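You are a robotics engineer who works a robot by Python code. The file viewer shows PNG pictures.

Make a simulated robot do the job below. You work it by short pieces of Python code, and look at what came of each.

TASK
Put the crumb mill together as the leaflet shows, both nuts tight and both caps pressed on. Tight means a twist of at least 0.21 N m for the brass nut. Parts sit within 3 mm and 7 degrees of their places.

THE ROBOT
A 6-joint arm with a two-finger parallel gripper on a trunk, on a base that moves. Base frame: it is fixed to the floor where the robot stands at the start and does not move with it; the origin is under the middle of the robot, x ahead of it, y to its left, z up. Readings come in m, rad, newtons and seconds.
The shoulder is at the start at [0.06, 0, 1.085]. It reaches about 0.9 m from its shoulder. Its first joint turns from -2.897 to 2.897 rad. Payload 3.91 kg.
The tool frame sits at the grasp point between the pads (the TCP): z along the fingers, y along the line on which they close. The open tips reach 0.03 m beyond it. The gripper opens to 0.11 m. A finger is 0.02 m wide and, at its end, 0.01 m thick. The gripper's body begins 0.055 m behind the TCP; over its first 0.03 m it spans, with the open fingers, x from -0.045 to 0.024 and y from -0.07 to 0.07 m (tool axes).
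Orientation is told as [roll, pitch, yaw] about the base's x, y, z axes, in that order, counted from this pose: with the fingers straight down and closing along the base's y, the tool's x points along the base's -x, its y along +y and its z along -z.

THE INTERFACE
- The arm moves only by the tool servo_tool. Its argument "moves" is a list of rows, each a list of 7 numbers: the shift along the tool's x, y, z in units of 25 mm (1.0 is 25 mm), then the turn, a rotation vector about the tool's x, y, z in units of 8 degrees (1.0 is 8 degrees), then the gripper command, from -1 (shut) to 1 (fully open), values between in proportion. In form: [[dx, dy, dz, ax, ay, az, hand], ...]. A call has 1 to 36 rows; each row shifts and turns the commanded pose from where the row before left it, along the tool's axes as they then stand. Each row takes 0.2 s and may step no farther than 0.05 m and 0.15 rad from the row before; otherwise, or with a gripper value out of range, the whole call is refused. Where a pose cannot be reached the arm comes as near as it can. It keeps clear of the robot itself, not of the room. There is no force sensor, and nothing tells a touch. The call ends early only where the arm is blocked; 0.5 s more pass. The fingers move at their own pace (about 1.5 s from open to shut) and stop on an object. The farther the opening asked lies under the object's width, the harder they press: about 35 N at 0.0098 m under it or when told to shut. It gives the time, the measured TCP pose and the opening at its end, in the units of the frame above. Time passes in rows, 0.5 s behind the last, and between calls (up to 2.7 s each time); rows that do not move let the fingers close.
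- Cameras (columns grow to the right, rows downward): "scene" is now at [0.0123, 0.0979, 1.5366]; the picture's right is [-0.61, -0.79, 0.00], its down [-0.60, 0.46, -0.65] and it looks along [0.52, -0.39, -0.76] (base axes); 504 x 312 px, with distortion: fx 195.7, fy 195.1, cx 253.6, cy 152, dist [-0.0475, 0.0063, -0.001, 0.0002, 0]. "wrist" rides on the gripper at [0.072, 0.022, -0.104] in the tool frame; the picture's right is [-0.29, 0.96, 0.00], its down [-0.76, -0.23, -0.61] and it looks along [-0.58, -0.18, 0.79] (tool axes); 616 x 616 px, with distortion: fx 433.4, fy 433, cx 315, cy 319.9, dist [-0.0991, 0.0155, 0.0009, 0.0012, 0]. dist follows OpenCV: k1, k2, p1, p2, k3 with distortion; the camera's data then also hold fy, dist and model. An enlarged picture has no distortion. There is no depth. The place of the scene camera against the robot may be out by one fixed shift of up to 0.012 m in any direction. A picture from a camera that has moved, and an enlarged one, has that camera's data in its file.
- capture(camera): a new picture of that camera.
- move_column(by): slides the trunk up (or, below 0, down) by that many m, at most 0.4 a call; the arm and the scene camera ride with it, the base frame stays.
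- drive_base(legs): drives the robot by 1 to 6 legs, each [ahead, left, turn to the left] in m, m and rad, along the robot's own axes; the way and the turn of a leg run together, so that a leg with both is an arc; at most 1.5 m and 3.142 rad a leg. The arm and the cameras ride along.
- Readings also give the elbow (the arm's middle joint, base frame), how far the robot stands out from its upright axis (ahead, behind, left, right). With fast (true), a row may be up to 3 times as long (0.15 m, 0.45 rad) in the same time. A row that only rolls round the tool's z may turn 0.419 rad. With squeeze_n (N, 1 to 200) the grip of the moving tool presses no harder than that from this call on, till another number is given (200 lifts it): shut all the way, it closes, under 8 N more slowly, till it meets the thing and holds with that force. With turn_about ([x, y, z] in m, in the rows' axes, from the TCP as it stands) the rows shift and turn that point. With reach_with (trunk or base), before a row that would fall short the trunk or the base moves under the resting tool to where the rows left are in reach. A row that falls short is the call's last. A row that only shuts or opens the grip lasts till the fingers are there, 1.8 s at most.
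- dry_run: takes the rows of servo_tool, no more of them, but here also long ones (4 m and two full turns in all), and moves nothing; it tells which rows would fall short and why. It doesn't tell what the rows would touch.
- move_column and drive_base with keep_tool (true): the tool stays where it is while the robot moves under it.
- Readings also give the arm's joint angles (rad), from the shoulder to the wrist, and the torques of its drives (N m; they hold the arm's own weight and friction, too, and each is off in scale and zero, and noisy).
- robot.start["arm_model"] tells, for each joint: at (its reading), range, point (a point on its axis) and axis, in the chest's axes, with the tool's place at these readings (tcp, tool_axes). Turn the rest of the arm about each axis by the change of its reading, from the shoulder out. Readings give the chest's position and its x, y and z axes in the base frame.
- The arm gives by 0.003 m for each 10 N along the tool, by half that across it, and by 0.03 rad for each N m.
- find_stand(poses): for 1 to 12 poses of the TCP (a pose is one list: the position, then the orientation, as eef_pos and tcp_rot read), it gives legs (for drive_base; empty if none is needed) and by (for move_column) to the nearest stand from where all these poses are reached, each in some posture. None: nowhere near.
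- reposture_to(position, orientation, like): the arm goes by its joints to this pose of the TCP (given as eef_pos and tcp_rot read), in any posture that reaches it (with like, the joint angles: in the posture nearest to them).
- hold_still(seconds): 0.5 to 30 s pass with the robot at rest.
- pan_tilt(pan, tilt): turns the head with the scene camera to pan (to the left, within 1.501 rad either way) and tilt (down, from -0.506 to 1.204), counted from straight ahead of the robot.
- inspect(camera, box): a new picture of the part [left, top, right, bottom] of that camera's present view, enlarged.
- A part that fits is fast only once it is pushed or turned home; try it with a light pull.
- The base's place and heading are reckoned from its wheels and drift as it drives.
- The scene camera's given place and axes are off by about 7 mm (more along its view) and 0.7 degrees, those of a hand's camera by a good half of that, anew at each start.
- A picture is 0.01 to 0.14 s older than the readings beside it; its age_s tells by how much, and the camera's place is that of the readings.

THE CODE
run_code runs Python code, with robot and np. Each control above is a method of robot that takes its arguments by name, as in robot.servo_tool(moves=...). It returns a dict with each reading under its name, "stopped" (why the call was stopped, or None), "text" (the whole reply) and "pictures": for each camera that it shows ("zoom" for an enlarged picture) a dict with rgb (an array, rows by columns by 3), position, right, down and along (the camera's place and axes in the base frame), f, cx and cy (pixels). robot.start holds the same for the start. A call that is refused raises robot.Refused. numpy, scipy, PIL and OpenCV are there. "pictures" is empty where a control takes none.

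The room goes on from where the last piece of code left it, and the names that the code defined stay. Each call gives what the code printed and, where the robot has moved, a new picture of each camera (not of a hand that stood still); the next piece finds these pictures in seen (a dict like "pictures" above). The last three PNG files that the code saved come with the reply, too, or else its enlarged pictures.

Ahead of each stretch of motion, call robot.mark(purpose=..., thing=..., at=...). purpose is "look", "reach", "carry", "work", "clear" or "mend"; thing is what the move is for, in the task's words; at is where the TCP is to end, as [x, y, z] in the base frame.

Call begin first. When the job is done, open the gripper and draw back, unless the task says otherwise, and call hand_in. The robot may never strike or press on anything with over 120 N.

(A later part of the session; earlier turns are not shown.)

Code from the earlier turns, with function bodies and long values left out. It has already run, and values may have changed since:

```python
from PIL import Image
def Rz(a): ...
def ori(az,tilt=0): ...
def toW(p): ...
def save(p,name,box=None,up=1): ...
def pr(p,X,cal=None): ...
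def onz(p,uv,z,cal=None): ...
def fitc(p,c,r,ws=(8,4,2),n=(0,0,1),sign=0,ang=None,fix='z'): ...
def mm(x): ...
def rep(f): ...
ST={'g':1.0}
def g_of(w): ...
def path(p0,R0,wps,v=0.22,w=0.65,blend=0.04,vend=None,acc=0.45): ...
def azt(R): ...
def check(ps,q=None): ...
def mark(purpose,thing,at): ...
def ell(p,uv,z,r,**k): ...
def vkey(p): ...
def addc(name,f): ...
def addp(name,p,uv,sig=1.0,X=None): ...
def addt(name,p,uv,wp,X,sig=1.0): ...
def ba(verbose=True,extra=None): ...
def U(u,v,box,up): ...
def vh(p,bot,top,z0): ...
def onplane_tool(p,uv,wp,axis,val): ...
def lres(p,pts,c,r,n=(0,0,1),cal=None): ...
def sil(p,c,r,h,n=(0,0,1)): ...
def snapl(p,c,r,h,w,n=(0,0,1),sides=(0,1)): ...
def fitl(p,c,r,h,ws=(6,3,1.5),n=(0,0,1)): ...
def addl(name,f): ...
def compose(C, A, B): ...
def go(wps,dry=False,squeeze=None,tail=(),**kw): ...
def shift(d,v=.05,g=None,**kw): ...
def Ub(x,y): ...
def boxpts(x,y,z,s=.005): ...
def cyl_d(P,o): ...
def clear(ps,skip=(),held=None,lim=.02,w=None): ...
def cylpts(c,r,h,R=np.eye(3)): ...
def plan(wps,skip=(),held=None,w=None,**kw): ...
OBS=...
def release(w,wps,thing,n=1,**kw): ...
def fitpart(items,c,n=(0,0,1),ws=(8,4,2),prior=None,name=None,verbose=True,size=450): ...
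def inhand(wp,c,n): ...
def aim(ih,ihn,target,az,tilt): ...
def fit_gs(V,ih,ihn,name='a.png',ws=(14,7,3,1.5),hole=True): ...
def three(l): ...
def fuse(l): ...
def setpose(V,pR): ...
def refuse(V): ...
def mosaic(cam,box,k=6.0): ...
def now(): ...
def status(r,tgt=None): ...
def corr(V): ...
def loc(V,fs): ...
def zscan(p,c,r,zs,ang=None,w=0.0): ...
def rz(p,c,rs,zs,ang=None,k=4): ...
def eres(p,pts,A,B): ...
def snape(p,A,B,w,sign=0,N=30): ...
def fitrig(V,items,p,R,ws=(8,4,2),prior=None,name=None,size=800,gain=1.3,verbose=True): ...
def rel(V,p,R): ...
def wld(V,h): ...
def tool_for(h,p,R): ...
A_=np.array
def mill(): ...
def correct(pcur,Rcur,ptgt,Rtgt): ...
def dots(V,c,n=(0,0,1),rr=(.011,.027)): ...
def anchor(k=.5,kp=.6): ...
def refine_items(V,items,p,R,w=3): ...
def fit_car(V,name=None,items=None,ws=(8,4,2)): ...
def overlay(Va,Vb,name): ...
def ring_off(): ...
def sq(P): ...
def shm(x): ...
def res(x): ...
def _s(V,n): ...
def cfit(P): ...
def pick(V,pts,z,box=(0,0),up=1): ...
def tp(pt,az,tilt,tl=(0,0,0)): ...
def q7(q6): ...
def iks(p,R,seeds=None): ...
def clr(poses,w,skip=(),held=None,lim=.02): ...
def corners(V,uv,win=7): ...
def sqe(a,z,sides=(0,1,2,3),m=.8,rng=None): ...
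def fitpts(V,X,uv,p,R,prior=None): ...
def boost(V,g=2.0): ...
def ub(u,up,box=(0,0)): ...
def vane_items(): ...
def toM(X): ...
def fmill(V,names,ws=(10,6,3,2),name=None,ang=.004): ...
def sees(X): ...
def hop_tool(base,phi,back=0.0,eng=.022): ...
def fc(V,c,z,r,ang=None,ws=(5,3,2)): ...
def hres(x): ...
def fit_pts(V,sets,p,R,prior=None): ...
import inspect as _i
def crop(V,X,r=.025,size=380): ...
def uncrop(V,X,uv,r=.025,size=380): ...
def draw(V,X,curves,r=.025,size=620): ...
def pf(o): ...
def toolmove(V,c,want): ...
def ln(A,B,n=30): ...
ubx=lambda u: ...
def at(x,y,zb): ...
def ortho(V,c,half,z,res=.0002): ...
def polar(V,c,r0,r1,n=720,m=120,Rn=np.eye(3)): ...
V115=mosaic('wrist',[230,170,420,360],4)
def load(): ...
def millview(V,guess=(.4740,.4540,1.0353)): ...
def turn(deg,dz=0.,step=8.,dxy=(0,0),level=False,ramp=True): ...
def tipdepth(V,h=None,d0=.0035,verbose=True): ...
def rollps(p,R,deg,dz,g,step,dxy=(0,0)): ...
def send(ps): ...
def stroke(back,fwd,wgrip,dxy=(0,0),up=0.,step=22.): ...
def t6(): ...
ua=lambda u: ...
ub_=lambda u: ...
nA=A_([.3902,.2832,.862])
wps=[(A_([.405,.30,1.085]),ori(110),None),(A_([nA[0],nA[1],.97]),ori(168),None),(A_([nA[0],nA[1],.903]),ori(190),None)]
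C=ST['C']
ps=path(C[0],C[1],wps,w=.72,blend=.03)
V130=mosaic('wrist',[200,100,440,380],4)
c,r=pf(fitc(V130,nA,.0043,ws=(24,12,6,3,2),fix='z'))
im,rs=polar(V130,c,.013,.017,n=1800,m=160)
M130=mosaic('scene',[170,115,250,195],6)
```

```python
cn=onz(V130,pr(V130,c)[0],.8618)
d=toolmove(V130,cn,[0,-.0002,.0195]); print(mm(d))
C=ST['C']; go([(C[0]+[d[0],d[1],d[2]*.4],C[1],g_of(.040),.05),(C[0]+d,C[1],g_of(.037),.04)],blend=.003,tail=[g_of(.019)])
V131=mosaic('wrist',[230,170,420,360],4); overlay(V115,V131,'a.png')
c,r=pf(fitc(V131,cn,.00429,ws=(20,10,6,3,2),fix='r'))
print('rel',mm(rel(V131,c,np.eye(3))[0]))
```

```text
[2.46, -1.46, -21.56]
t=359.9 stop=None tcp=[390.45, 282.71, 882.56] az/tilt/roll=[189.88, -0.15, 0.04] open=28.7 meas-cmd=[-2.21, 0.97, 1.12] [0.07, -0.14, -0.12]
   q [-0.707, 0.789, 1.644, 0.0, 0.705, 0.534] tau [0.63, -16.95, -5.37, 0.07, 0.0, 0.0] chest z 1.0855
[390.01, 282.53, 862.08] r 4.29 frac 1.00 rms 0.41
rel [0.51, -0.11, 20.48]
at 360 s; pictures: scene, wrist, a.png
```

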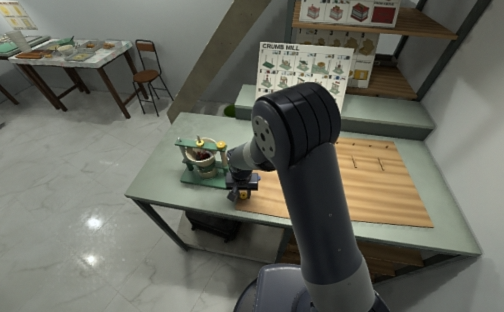

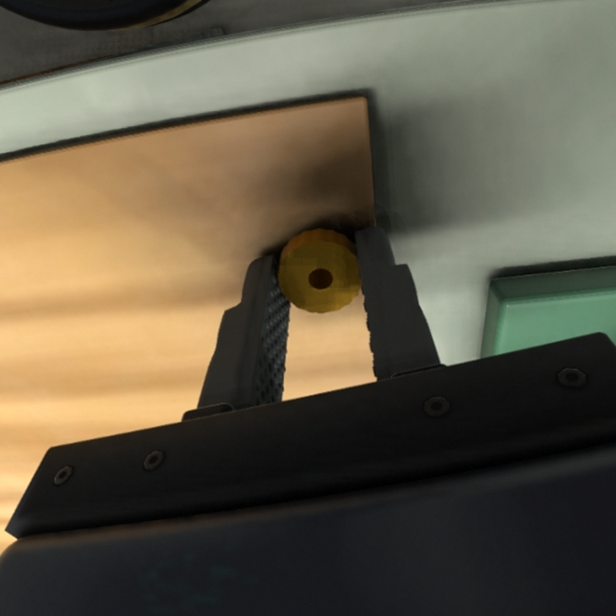

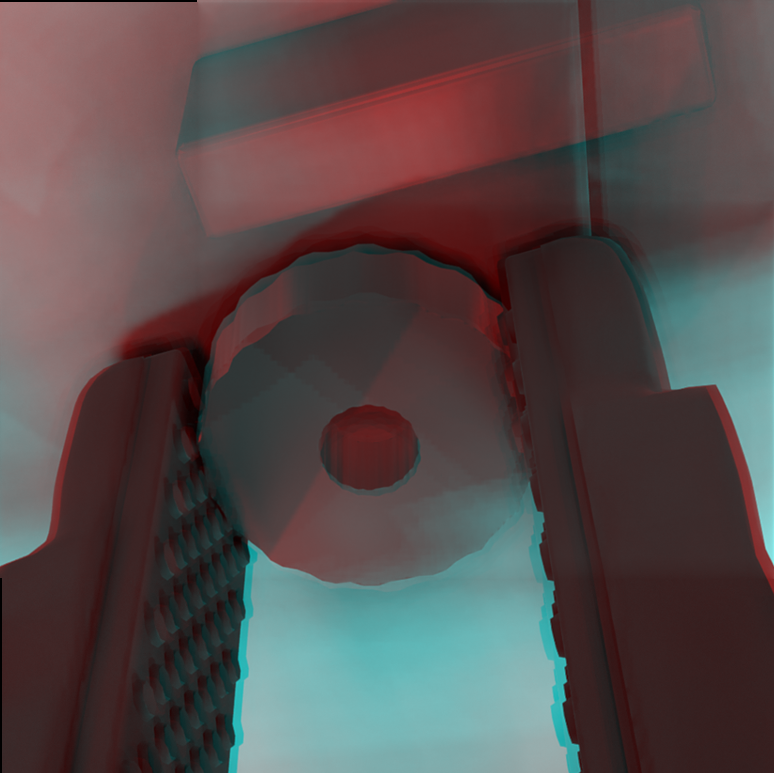

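```python
H=rel(V131,c,np.eye(3)); del OBS['nutA']
anchor(kp=.5,k=0); C=ST['C']
wps=[(C[0]+[0,0,.04],ori(192),None),(A_([.388,.285,1.03]),ori(245),None),(A_([.40,.32,1.115]),ori(300),None)]
ps=path(C[0],C[1],wps,w=.72,blend=.03); print(len(ps)); clear(ps,w=.029,lim=.04)
print(np.array(check(ps)).round(2)[[0,5,10,-1]])
```

```text
17
clearance mm: {'table/finger': (18.1, 0.0)}
[[-0.7   0.77  1.64  0.    0.73  0.52  0.    0.02]
 [-0.71  0.58  1.6   0.    0.96 -0.03  0.    0.14]
 [-0.73  0.49  1.48  0.    1.17 -0.7   0.    0.13]
 [-0.75  0.49  1.3   0.    1.35 -1.34  0.    0.03]]
at 360 s; pictures: none, as the robot has not moved
```

```python
mark('carry','second brass nut',A_([.474,.535,1.066]))
send(ps)
MA=mosaic('scene',[165,115,330,215],6); save(MA,'a.png',up=1.9)
V132=mosaic('wrist',[230,170,420,360],4); overlay(V131,V132,'b.png')
print(ST['r']['stands out'],ST['r']['robot x, y, heading'])
```

```text
t=363.9 stop=None tcp=[399.64, 320.44, 1114.23] az/tilt/roll=[300.1, 0.24, 0.02] open=28.7 meas-cmd=[-0.36, 0.44, -0.77] [-0.22, -0.11, 0.1]
   q [-0.759, 0.487, 1.3, -0.003, 1.356, -1.337] tau [0.03, -14.69, -9.56, 0.02, -0.08, 0.03] chest z 1.0851
[0.459, 0.296, 0.376, 0.296] [0.5943, -0.7407, 0.606]
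at 364 s; pictures: scene, wrist, a.png, b.png
```

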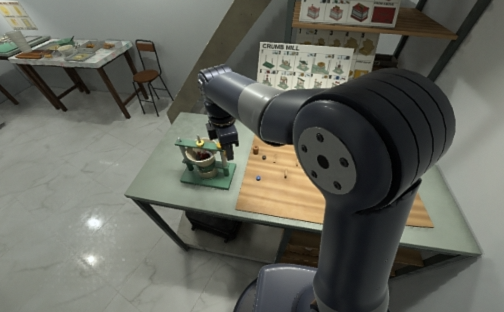

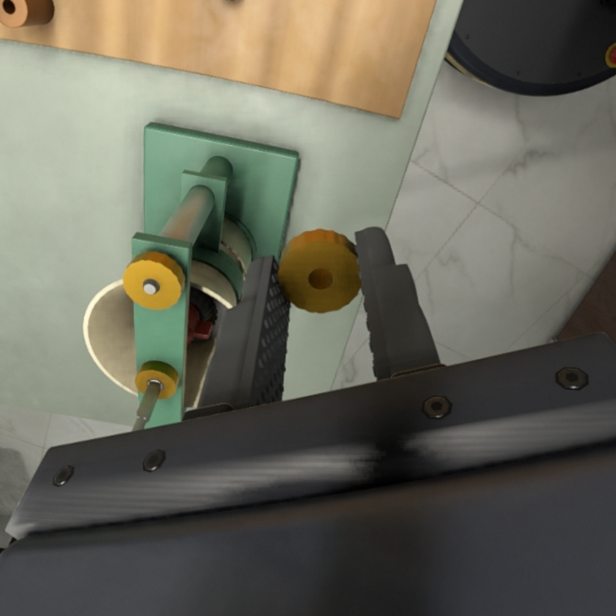

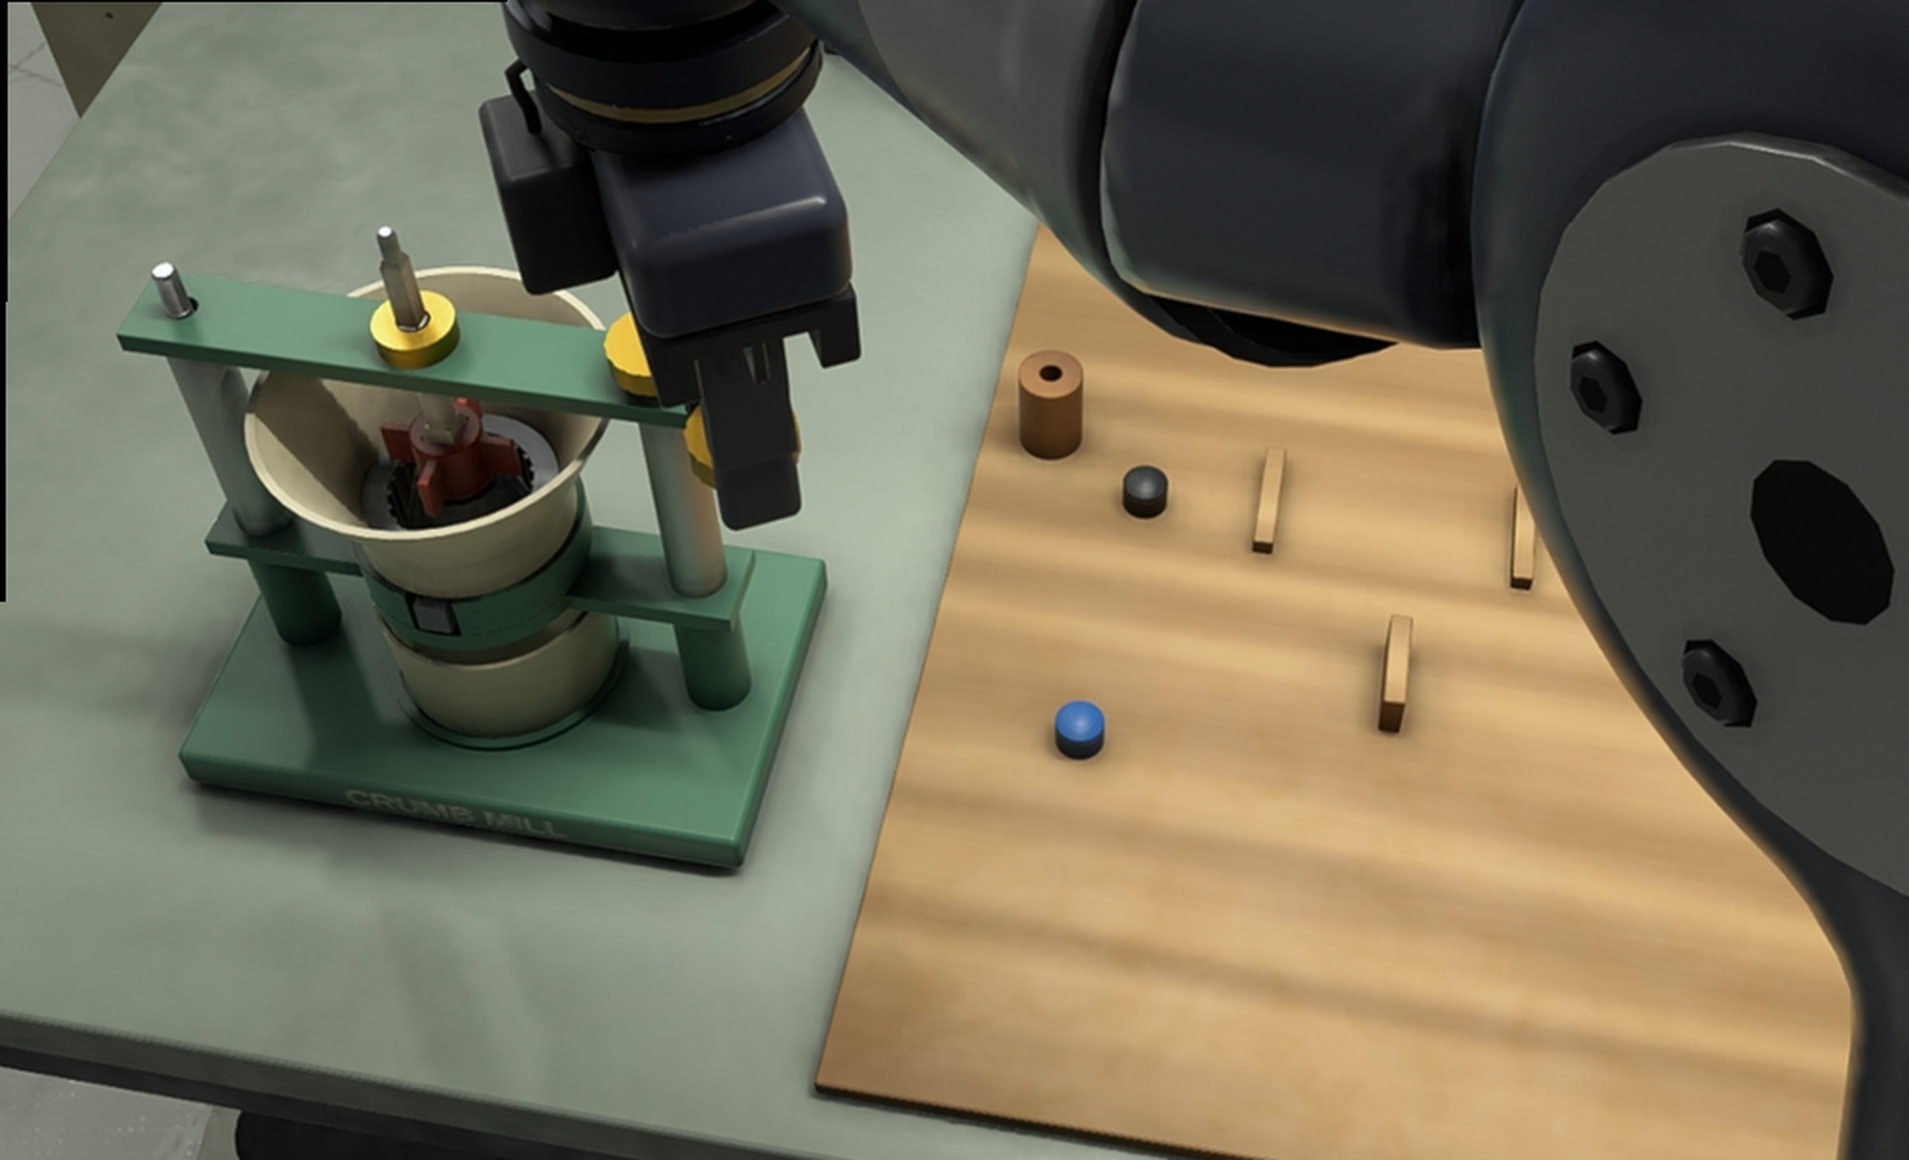

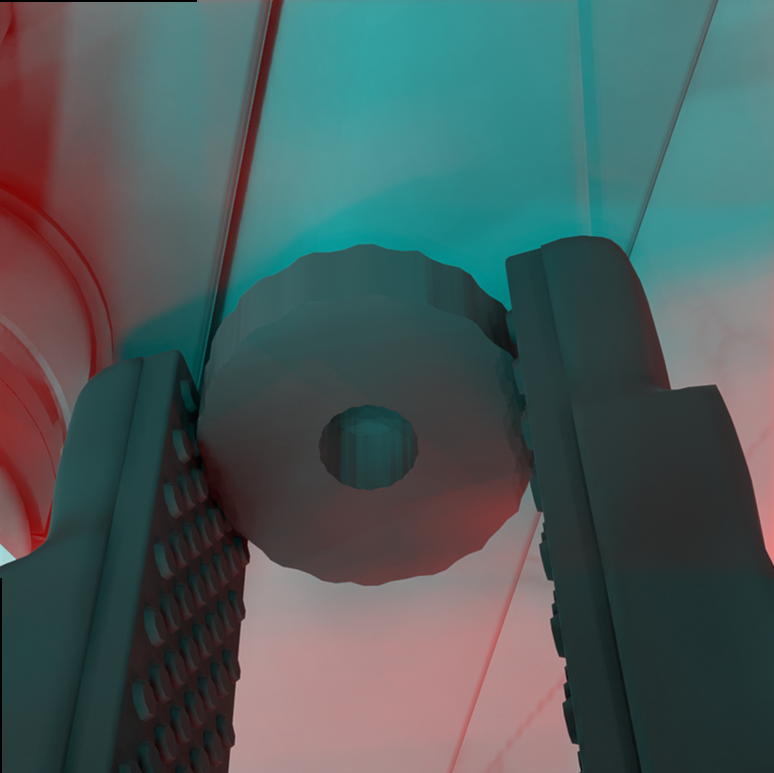

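```python
C=ST['C']; p_before=now()[0]
r=robot.drive_base(legs=[[-.002,.13,0]])
print(r['stopped'], r['robot x, y, heading'], r['chest position'], r['chest axes'], r['time'])
ST['C']=(C[0]+A_([-.002,.13,0]),C[1]); status(r)
MB=mosaic('scene',[185,115,350,215],6); save(MB,'a.png',up=1.9)
```

```text
None [0.5159, -0.6342, 0.607] [0.5152, -0.6341, 1.0863] [[0.8207, 0.5714, -0.0005], [-0.5714, 0.8207, -0.0012], [-0.0003, 0.0012, 1.0]] 365.6
t=365.6 stop=None tcp=[396.96, 450.94, 1115.13] az/tilt/roll=[300.26, -0.01, -0.12] open=28.7 meas-cmd=[-1.04, 0.94, 0.13] [0.07, -0.1, 0.26]
   q [-0.756, 0.485, 1.3, 0.0, 1.354, -1.34] tau [0.5, -15.5, -10.23, -0.05, 0.07, 0.0] chest z 1.0863
at 366 s; pictures: scene, wrist, a.png
```

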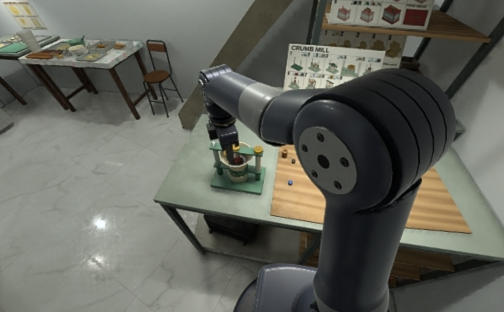

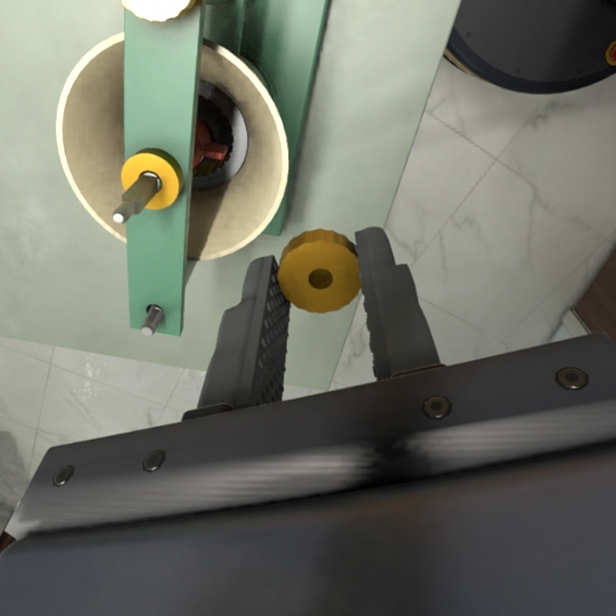

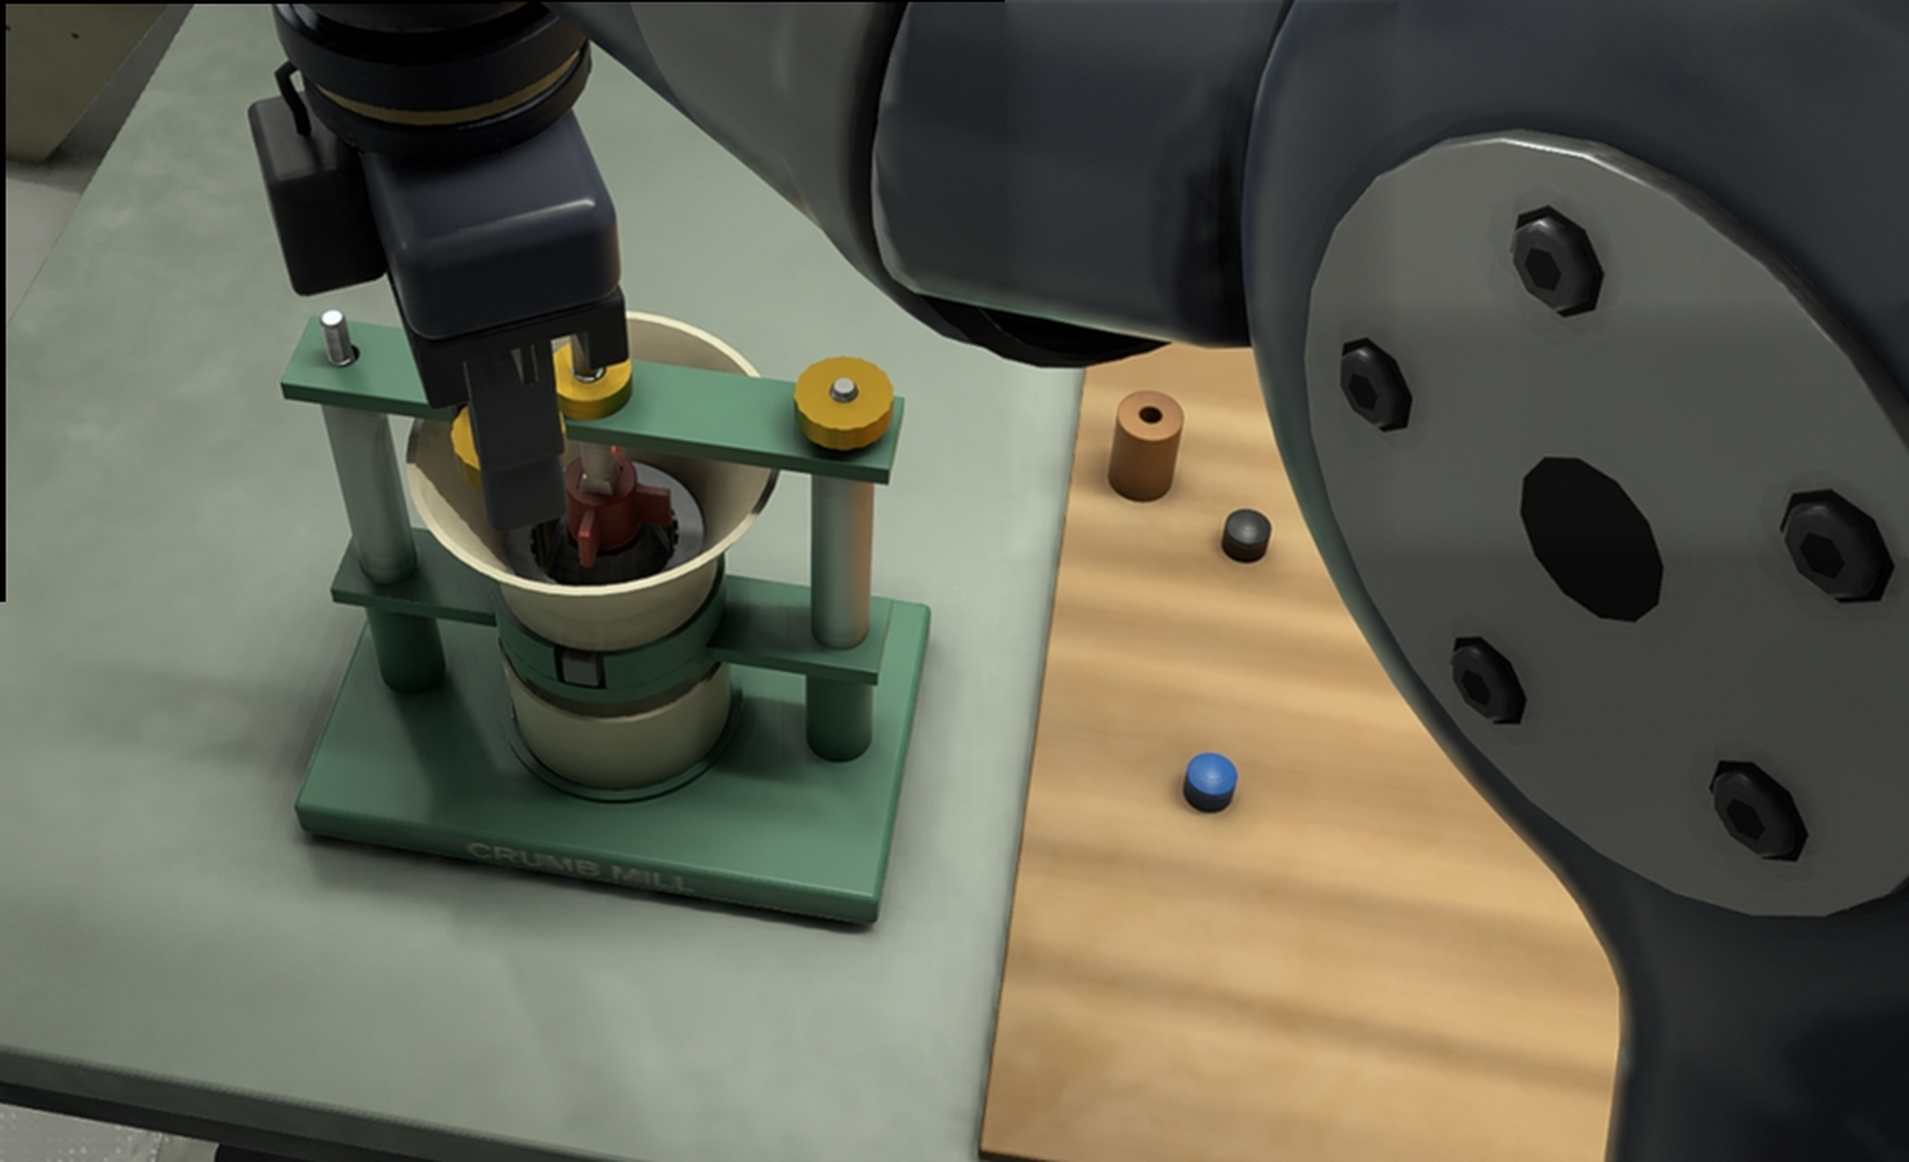

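```python
def lms(V):
    out={}
    for n,c0,r0 in [('tipL',(.47405,.53491,1.0445),.003),('tipR',(.47557,.37485,1.0445),.003),('wood',(.628,.279,.8835),.0045),('woodo',(.628,.279,.8835),.013),('hop',(.4751,.4547,.9997),.0602),('blue',(.484,.241,.858),.009)]:
        try:
            o=fitc(V,A_(c0),r0,ws=(8,5,3,2),fix='z'); out[n]=o['c']; print(n,mm(o['c']),'r %.2f frac %.2f'%(o['r']*1000,o['frac']))
        except Exception as e: print(n,'x')
    return out
La=lms(MA); print(); Lb=lms(MB); print(); L0=lms(M130)
V133=mosaic('wrist',[40,20,400,360],4)
print(); Lw=lms(V133); pf(fitc(V133,A_([.4746,.4541,1.0355]),.01293,ws=(16,10,6,3),fix='r'))
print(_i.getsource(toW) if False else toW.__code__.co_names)
```

```text
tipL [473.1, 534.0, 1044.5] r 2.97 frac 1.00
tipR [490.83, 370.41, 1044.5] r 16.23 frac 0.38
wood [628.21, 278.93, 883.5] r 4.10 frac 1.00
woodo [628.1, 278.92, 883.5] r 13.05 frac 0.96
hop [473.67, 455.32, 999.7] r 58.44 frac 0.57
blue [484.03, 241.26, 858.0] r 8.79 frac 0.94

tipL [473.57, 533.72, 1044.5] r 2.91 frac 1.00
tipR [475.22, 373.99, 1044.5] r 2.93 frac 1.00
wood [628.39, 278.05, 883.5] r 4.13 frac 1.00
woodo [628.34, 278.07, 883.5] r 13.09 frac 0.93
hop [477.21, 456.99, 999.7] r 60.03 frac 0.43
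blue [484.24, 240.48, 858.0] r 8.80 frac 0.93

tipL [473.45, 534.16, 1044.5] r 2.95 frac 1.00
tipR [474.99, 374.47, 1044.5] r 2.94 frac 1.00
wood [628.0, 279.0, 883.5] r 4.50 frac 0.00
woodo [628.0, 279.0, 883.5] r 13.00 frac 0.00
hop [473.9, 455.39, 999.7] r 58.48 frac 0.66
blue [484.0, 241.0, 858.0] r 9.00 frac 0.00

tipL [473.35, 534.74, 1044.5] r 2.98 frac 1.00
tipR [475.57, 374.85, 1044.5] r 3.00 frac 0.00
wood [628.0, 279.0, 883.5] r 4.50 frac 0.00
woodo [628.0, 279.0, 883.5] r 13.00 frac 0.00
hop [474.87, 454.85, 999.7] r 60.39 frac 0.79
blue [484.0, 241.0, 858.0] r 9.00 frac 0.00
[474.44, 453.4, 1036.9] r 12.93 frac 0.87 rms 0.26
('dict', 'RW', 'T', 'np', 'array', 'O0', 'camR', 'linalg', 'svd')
at 366 s; pictures: 1819_zoom.png, 1820_zoom.png, 1821_zoom.png
```

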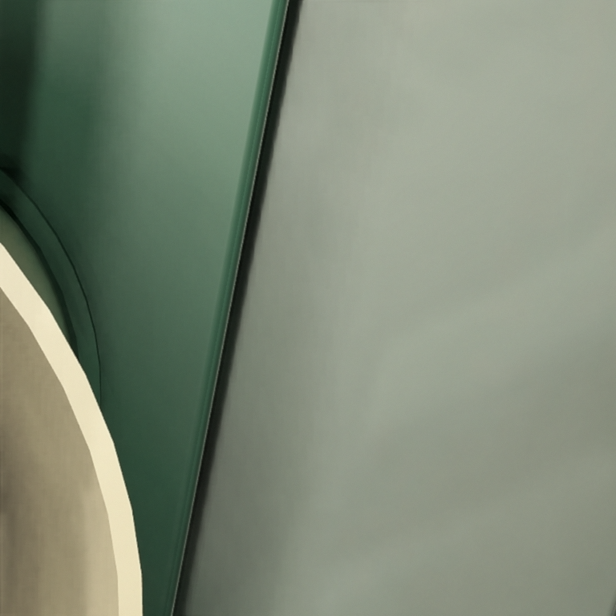

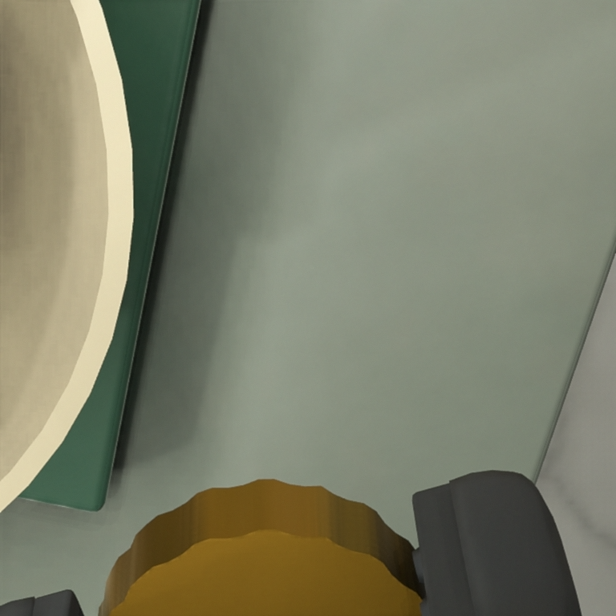

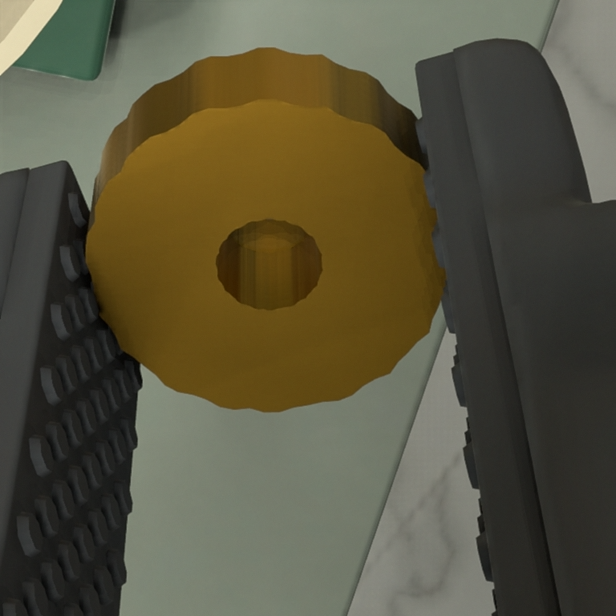

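```python
anchor(kp=.6,k=0); C=ST['C']
ST['C']=(C[0],Rz(.15)@C[1]); C=ST['C']
tL=A_([.4736,.5342,1.0445]); Rt=ori(388); Pt=tL+[0,0,.020]-Rt@H[0]
wps=[(A_([.455,.525,1.113]),ori(360),None),(Pt+[0,0,.014],Rt,None),(Pt,Rt,None,.05)]
ps=path(C[0],C[1],wps,w=.72,blend=.02); print(len(ps)); clear(ps,w=.029,lim=.03)
print(np.array(check(ps)).round(2)[[0,5,10,-1]])
send(ps)
V134=mosaic('wrist',[130,10,600,340],4); save(V134,'a.png')
M134=mosaic('scene',[195,120,275,190],6); save(M134,'b.png',up=3)
```

```text
15
clearance mm: {'rodL/finger': (14.1, 0.93), 'bar9/finger': (28.2, 0.93), 'bar10/finger': (28.2, 0.93), 'bar11/finger': (28.2, 0.93), 'bar12/finger': (28.2, 0.93), 'bar8/finger': (29.2, 0.93)}
[[-0.75  0.5   1.29  0.    1.36 -1.37  0.    0.03]
 [-0.77  0.65  1.06  0.    1.43 -1.97  0.    0.13]
 [-0.77  0.79  0.85  0.    1.5  -2.64  0.    0.14]
 [-0.77  0.83  0.85  0.    1.47 -2.86  0.    0.02]]
t=369.0 stop=None tcp=[471.81, 534.96, 1084.84] az/tilt/roll=[27.85, 0.06, -0.29] open=28.7 meas-cmd=[-1.39, 1.1, -0.14] [0.28, 0.08, -0.15]
   q [-0.77, 0.82, 0.855, 0.005, 1.463, -2.855] tau [1.15, -20.08, -10.11, -0.07, -0.11, 0.04] chest z 1.0863
at 369 s; pictures: scene, wrist, b.png
```

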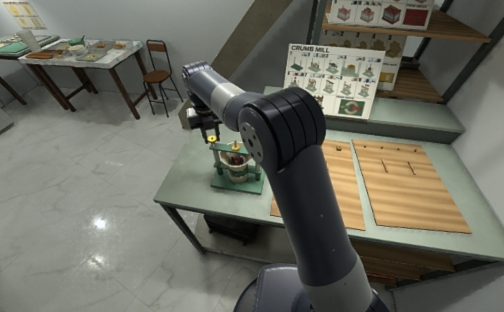

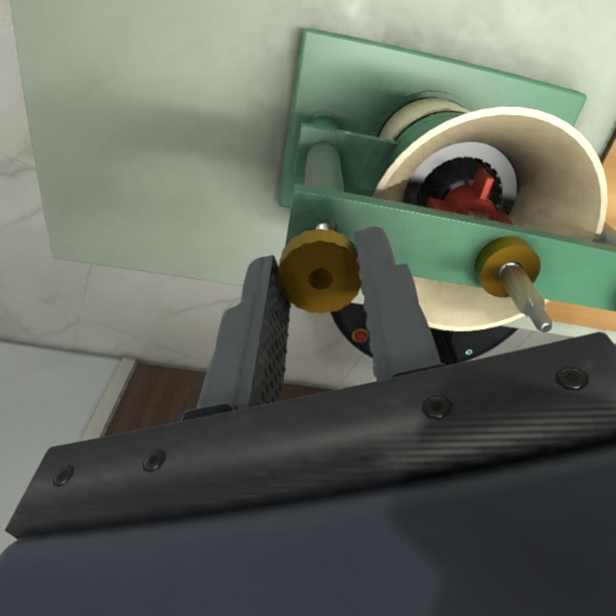

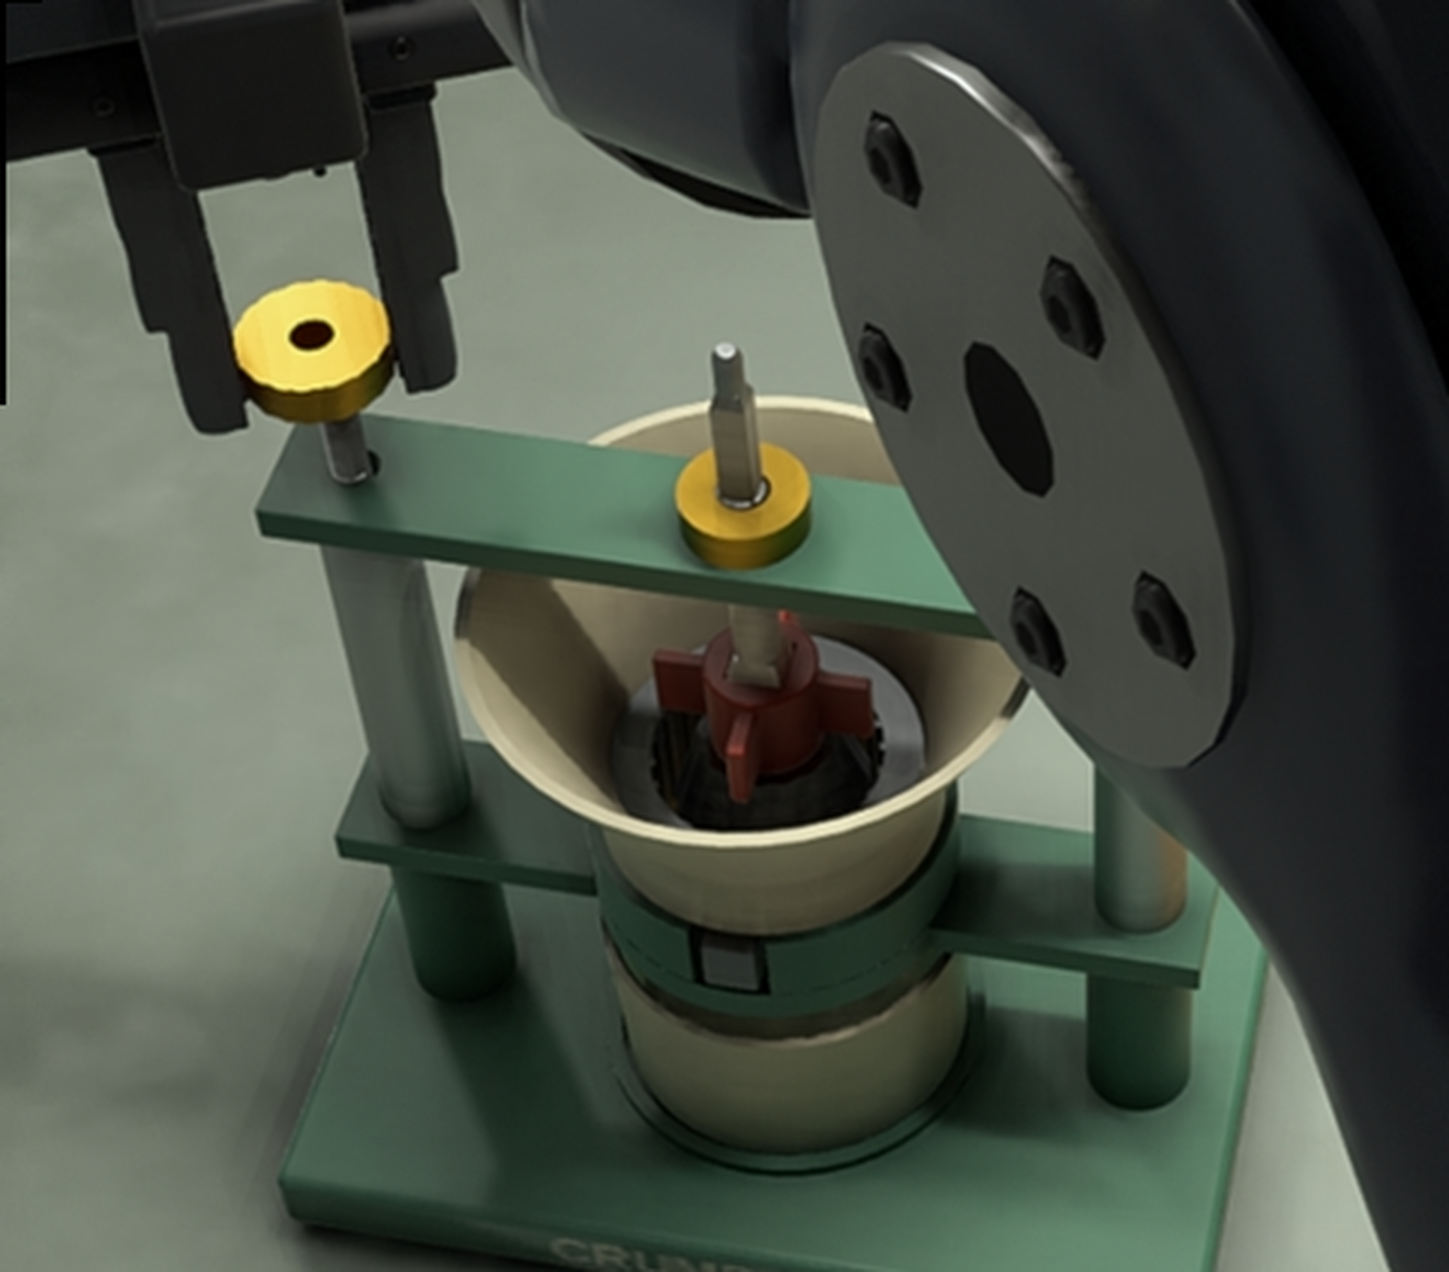

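```python
B133=[('e',A_([-.06,-.015,-.0006]),A_([.09,-.015,-.0006]),0),('e',A_([-.06,.015,-.0074]),A_([.09,.015,-.0074]),0),('e',A_([.096,-.013,-.0006]),A_([.096,.013,-.0006]),0),('c',A_([0,0,.009]),.01293,0,None)]
pb1,Rb1=fitrig(V133,B133,A_([.4746,.4538,1.0274]),Rz(90.5),ws=(12,8,4,3,2),prior=[.002,.002,.002]+[.004]*3,name='a.png',size=1000)[:2]
zt=(pb1+Rb1@[.08,0,.018])[2]; t1=fitc(V133,A_([.4735,.5347,zt]),.003,ws=(8,5,3,2),fix='z')['c']; tb=Rb1.T@(t1-pb1); print('tip in bar',mm(tb))
B134=[('e',A_([-.03,-.015,-.0074]),A_([.094,-.015,-.0074]),0),('e',A_([.02,.015,-.0006]),A_([.05,.015,-.0006]),0),('e',A_([-.04,.015,-.0006]),A_([-.02,.015,-.0006]),0),('e',A_([.096,-.014,-.0006]),A_([.096,.003,-.0006]),0),('c',A_([0,0,.009]),.01293,0,None)]
pb2,Rb2=fitrig(V134,B134,A_([.4738,.4536,1.0264]),Rz(90.5),ws=(12,8,4,3,2),prior=[.002,.002,.002]+[.004]*3,name='b.png',size=1400)[:2]
t2=pb2+Rb2@tb; cn,_=pf(fitc(V134,wld(V134,H)[0],.00429,ws=(6,3,2),fix='r')); print('tip',mm(t2),'nut',mm(wld(V134,H)[0]),'d',mm(t2-wld(V134,H)[0]))
zn=wld(V134,H)[0][2]-pb2[2]+1.0264
cs,_=pf(fitc(M134,A_([.472,.535,zn]),.004,ws=(6,3,2),fix='z')); b1,_=pf(fitc(M134,A_([.4746,.4538,1.0355]),.01293,ws=(6,3,2),fix='z'))
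print('scene d',mm(Lb['tipL']-cs))
overlay(V131,V134,'c.png'); u=pr(V134,cn)[0]; save(np.array(Image.open('c.png')),'c.png',(int(u[0])-250,int(u[1])-280,int(u[0])+250,int(u[1])+200),2)
```

```text
rig [474.49, 453.52, 1027.66] yaw 90.38 lean [ 0.08 -0.18] [(26, 0.92, 0.1), (29, 1.0, -0.1), (22, 0.95, 0.0), (64, 0.98, 0.1)]
tip in bar [79.99, 1.08, 18.0]
rig [473.39, 453.03, 1026.36] yaw 90.37 lean [ 0.36 -0.06] [(30, 1.0, -0.2), (17, 1.0, 0.7), (18, 0.94, 0.1), (30, 0.83, 0.0), (62, 0.98, -0.1)]
[472.49, 535.43, 1064.87] r 4.29 frac 0.91 rms 0.44
tip [471.91, 533.0, 1044.45] nut [472.18, 535.4, 1064.36] d [-0.27, -2.41, -19.91]
[472.9, 535.3, 1064.4] r 3.92 frac 1.00 rms 0.05
[474.97, 453.37, 1035.5] r 12.97 frac 0.88 rms 0.09
scene d [0.68, -1.58, -19.9]
at 369 s; pictures: a.png, b.png, c.png
```

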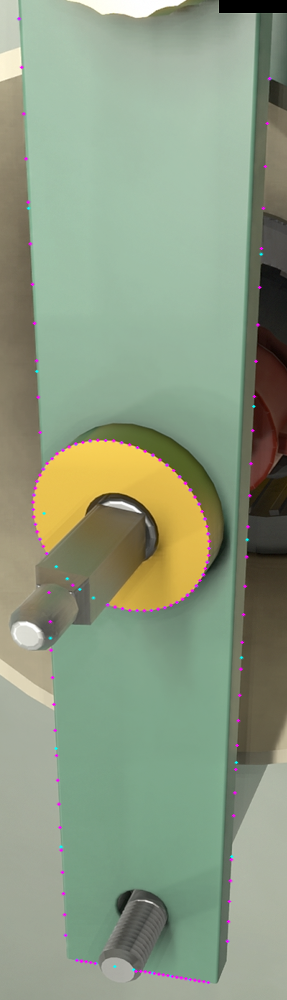

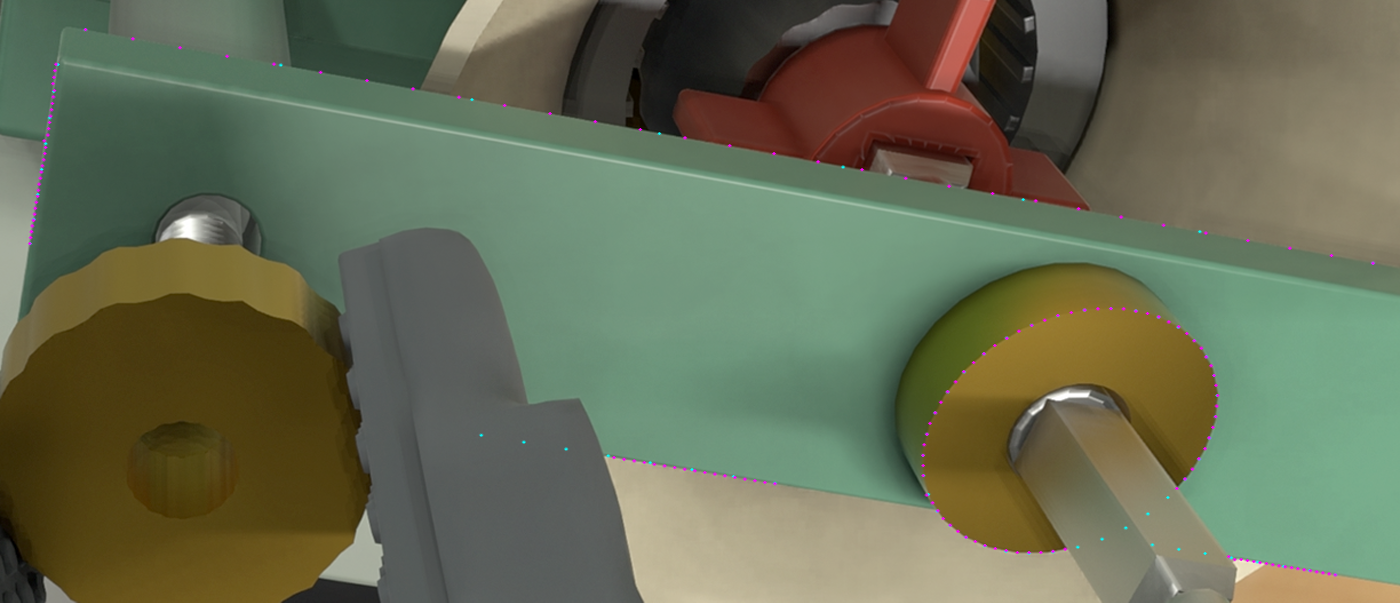

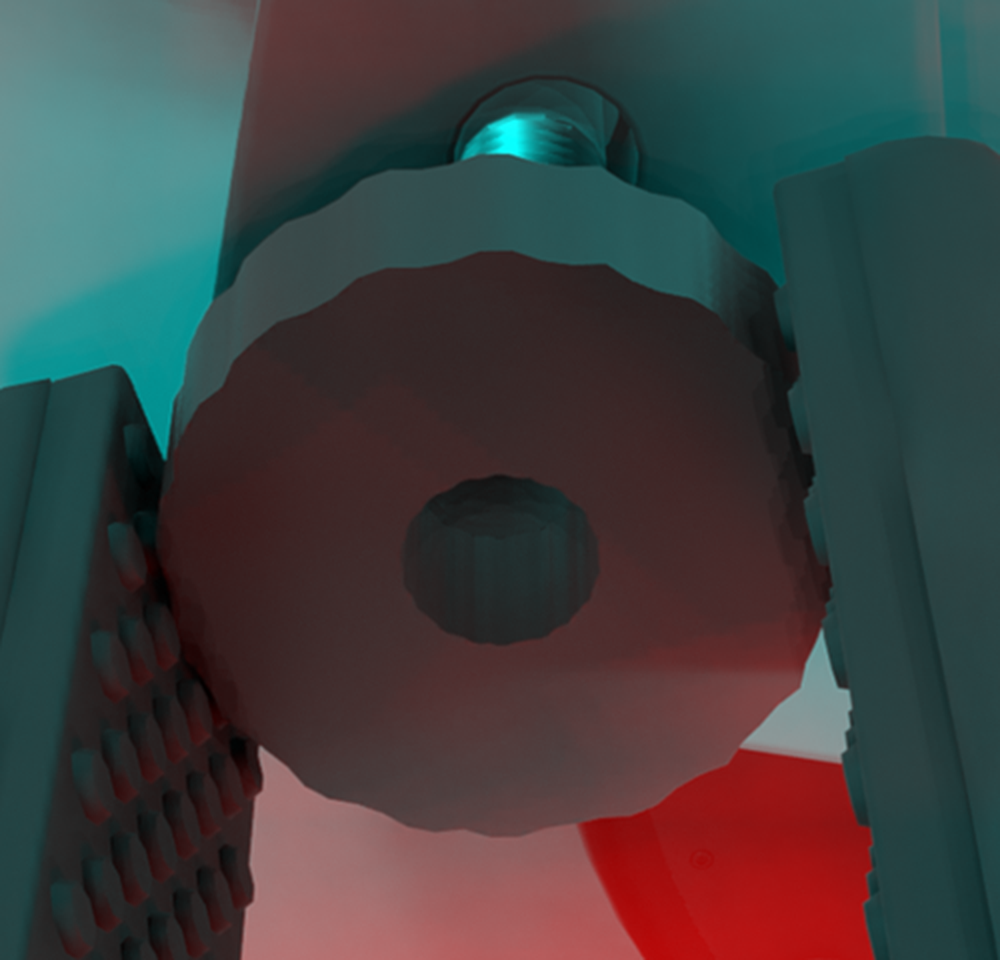

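```python
C=ST['C']; t0,e0=load()
go([(C[0]+[.0002,-.0019,-.0015],C[1],None,.012),(C[0]+[.0002,-.0019,-.009],C[1],None,.015)],blend=.0005)
t,e=load()
if t[1]-t0[1]<1.6 and e[2]-e0[2]<.0018:
    shift([0,0,-.0088],.02)
V135=mosaic('wrist',[230,170,420,360],4); overlay(V131,V135,'a.png'); tipdepth(V135,H,d0=.0025)
```

```text
t=370.1 stop=None tcp=[472.82, 532.61, 1075.29] az/tilt/roll=[27.83, 0.12, -0.29] open=28.7 meas-cmd=[-0.58, 0.65, -0.69] [0.31, 0.03, -0.17]
   q [-0.766, 0.822, 0.88, 0.005, 1.435, -2.859] tau [0.86, -20.02, -9.84, 0.0, -0.12, -0.02] chest z 1.0863
t=371.1 stop=None tcp=[472.68, 533.07, 1067.66] az/tilt/roll=[27.86, 0.1, -0.31] open=28.7 meas-cmd=[-0.72, 1.11, 0.49] [0.32, 0.05, -0.14]
   q [-0.766, 0.829, 0.894, 0.005, 1.415, -2.859] tau [1.29, -18.51, -8.92, -0.19, 0.16, 0.01] chest z 1.0864
tip 2.33 mm under the top; off 0.13 px; r 3.00 frac 0.88; bore r 4.27 frac 1.00 shift [0.11, 0.07, 0.0]
at 371 s; pictures: scene, wrist, a.png
```

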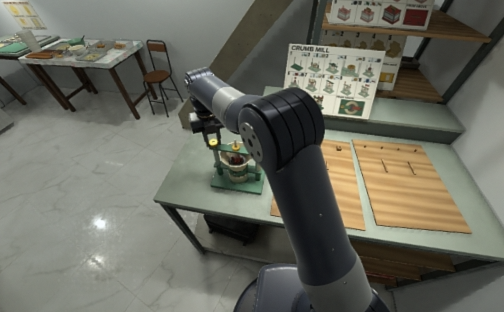

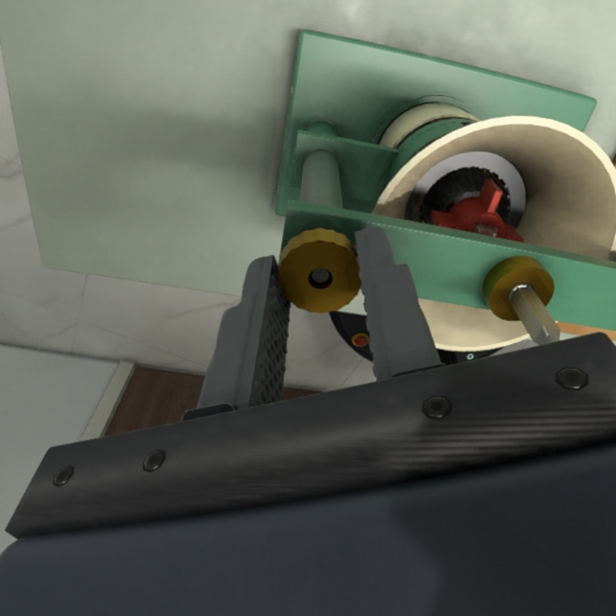

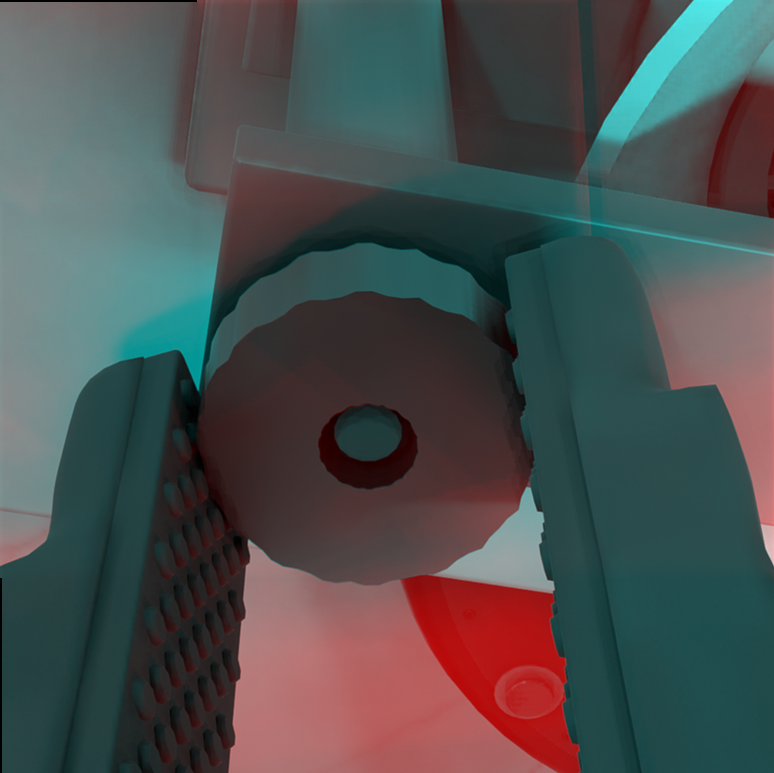

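```python
mark('work','second brass nut',ST['C'][0]-[0,0,.0055])
p,R=ST['C']; off=A_([.00055,0,0]); cL=p+R@off
ps=rollps(p,R,329,329/360*.00125,ST['g'],20)
ps=[(cL-R_@off+[0,0,q[2]-p[2]],R_,g_) for q,R_,g_ in ps]
try: send(ps)
except robot.Refused as e: print('refused',e)
V136=mosaic('wrist',[230,170,420,360],4); overlay(V135,V136,'a.png'); tipdepth(V136,H,d0=.0012)
print(ST['r']["joints allow a turn about the tool's z of"])
```

```text
t=375.1 stop=None tcp=[473.0, 533.27, 1066.14] az/tilt/roll=[59.17, -0.19, 0.08] open=28.6 meas-cmd=[-0.6, 1.53, 0.1] [-0.2, 0.03, 0.17]
   q [-0.77, 0.836, 0.885, -0.002, 1.422, 2.882] tau [-0.56, -18.36, -9.76, 0.42, -0.3, -0.02] chest z 1.0863
tip 1.22 mm under the top; off 0.65 px; r 3.00 frac 1.00; bore r 4.27 frac 0.99 shift [-0.02, -0.02, 0.0]
[0.0, -5.76]
at 375 s; pictures: scene, wrist, a.png
```

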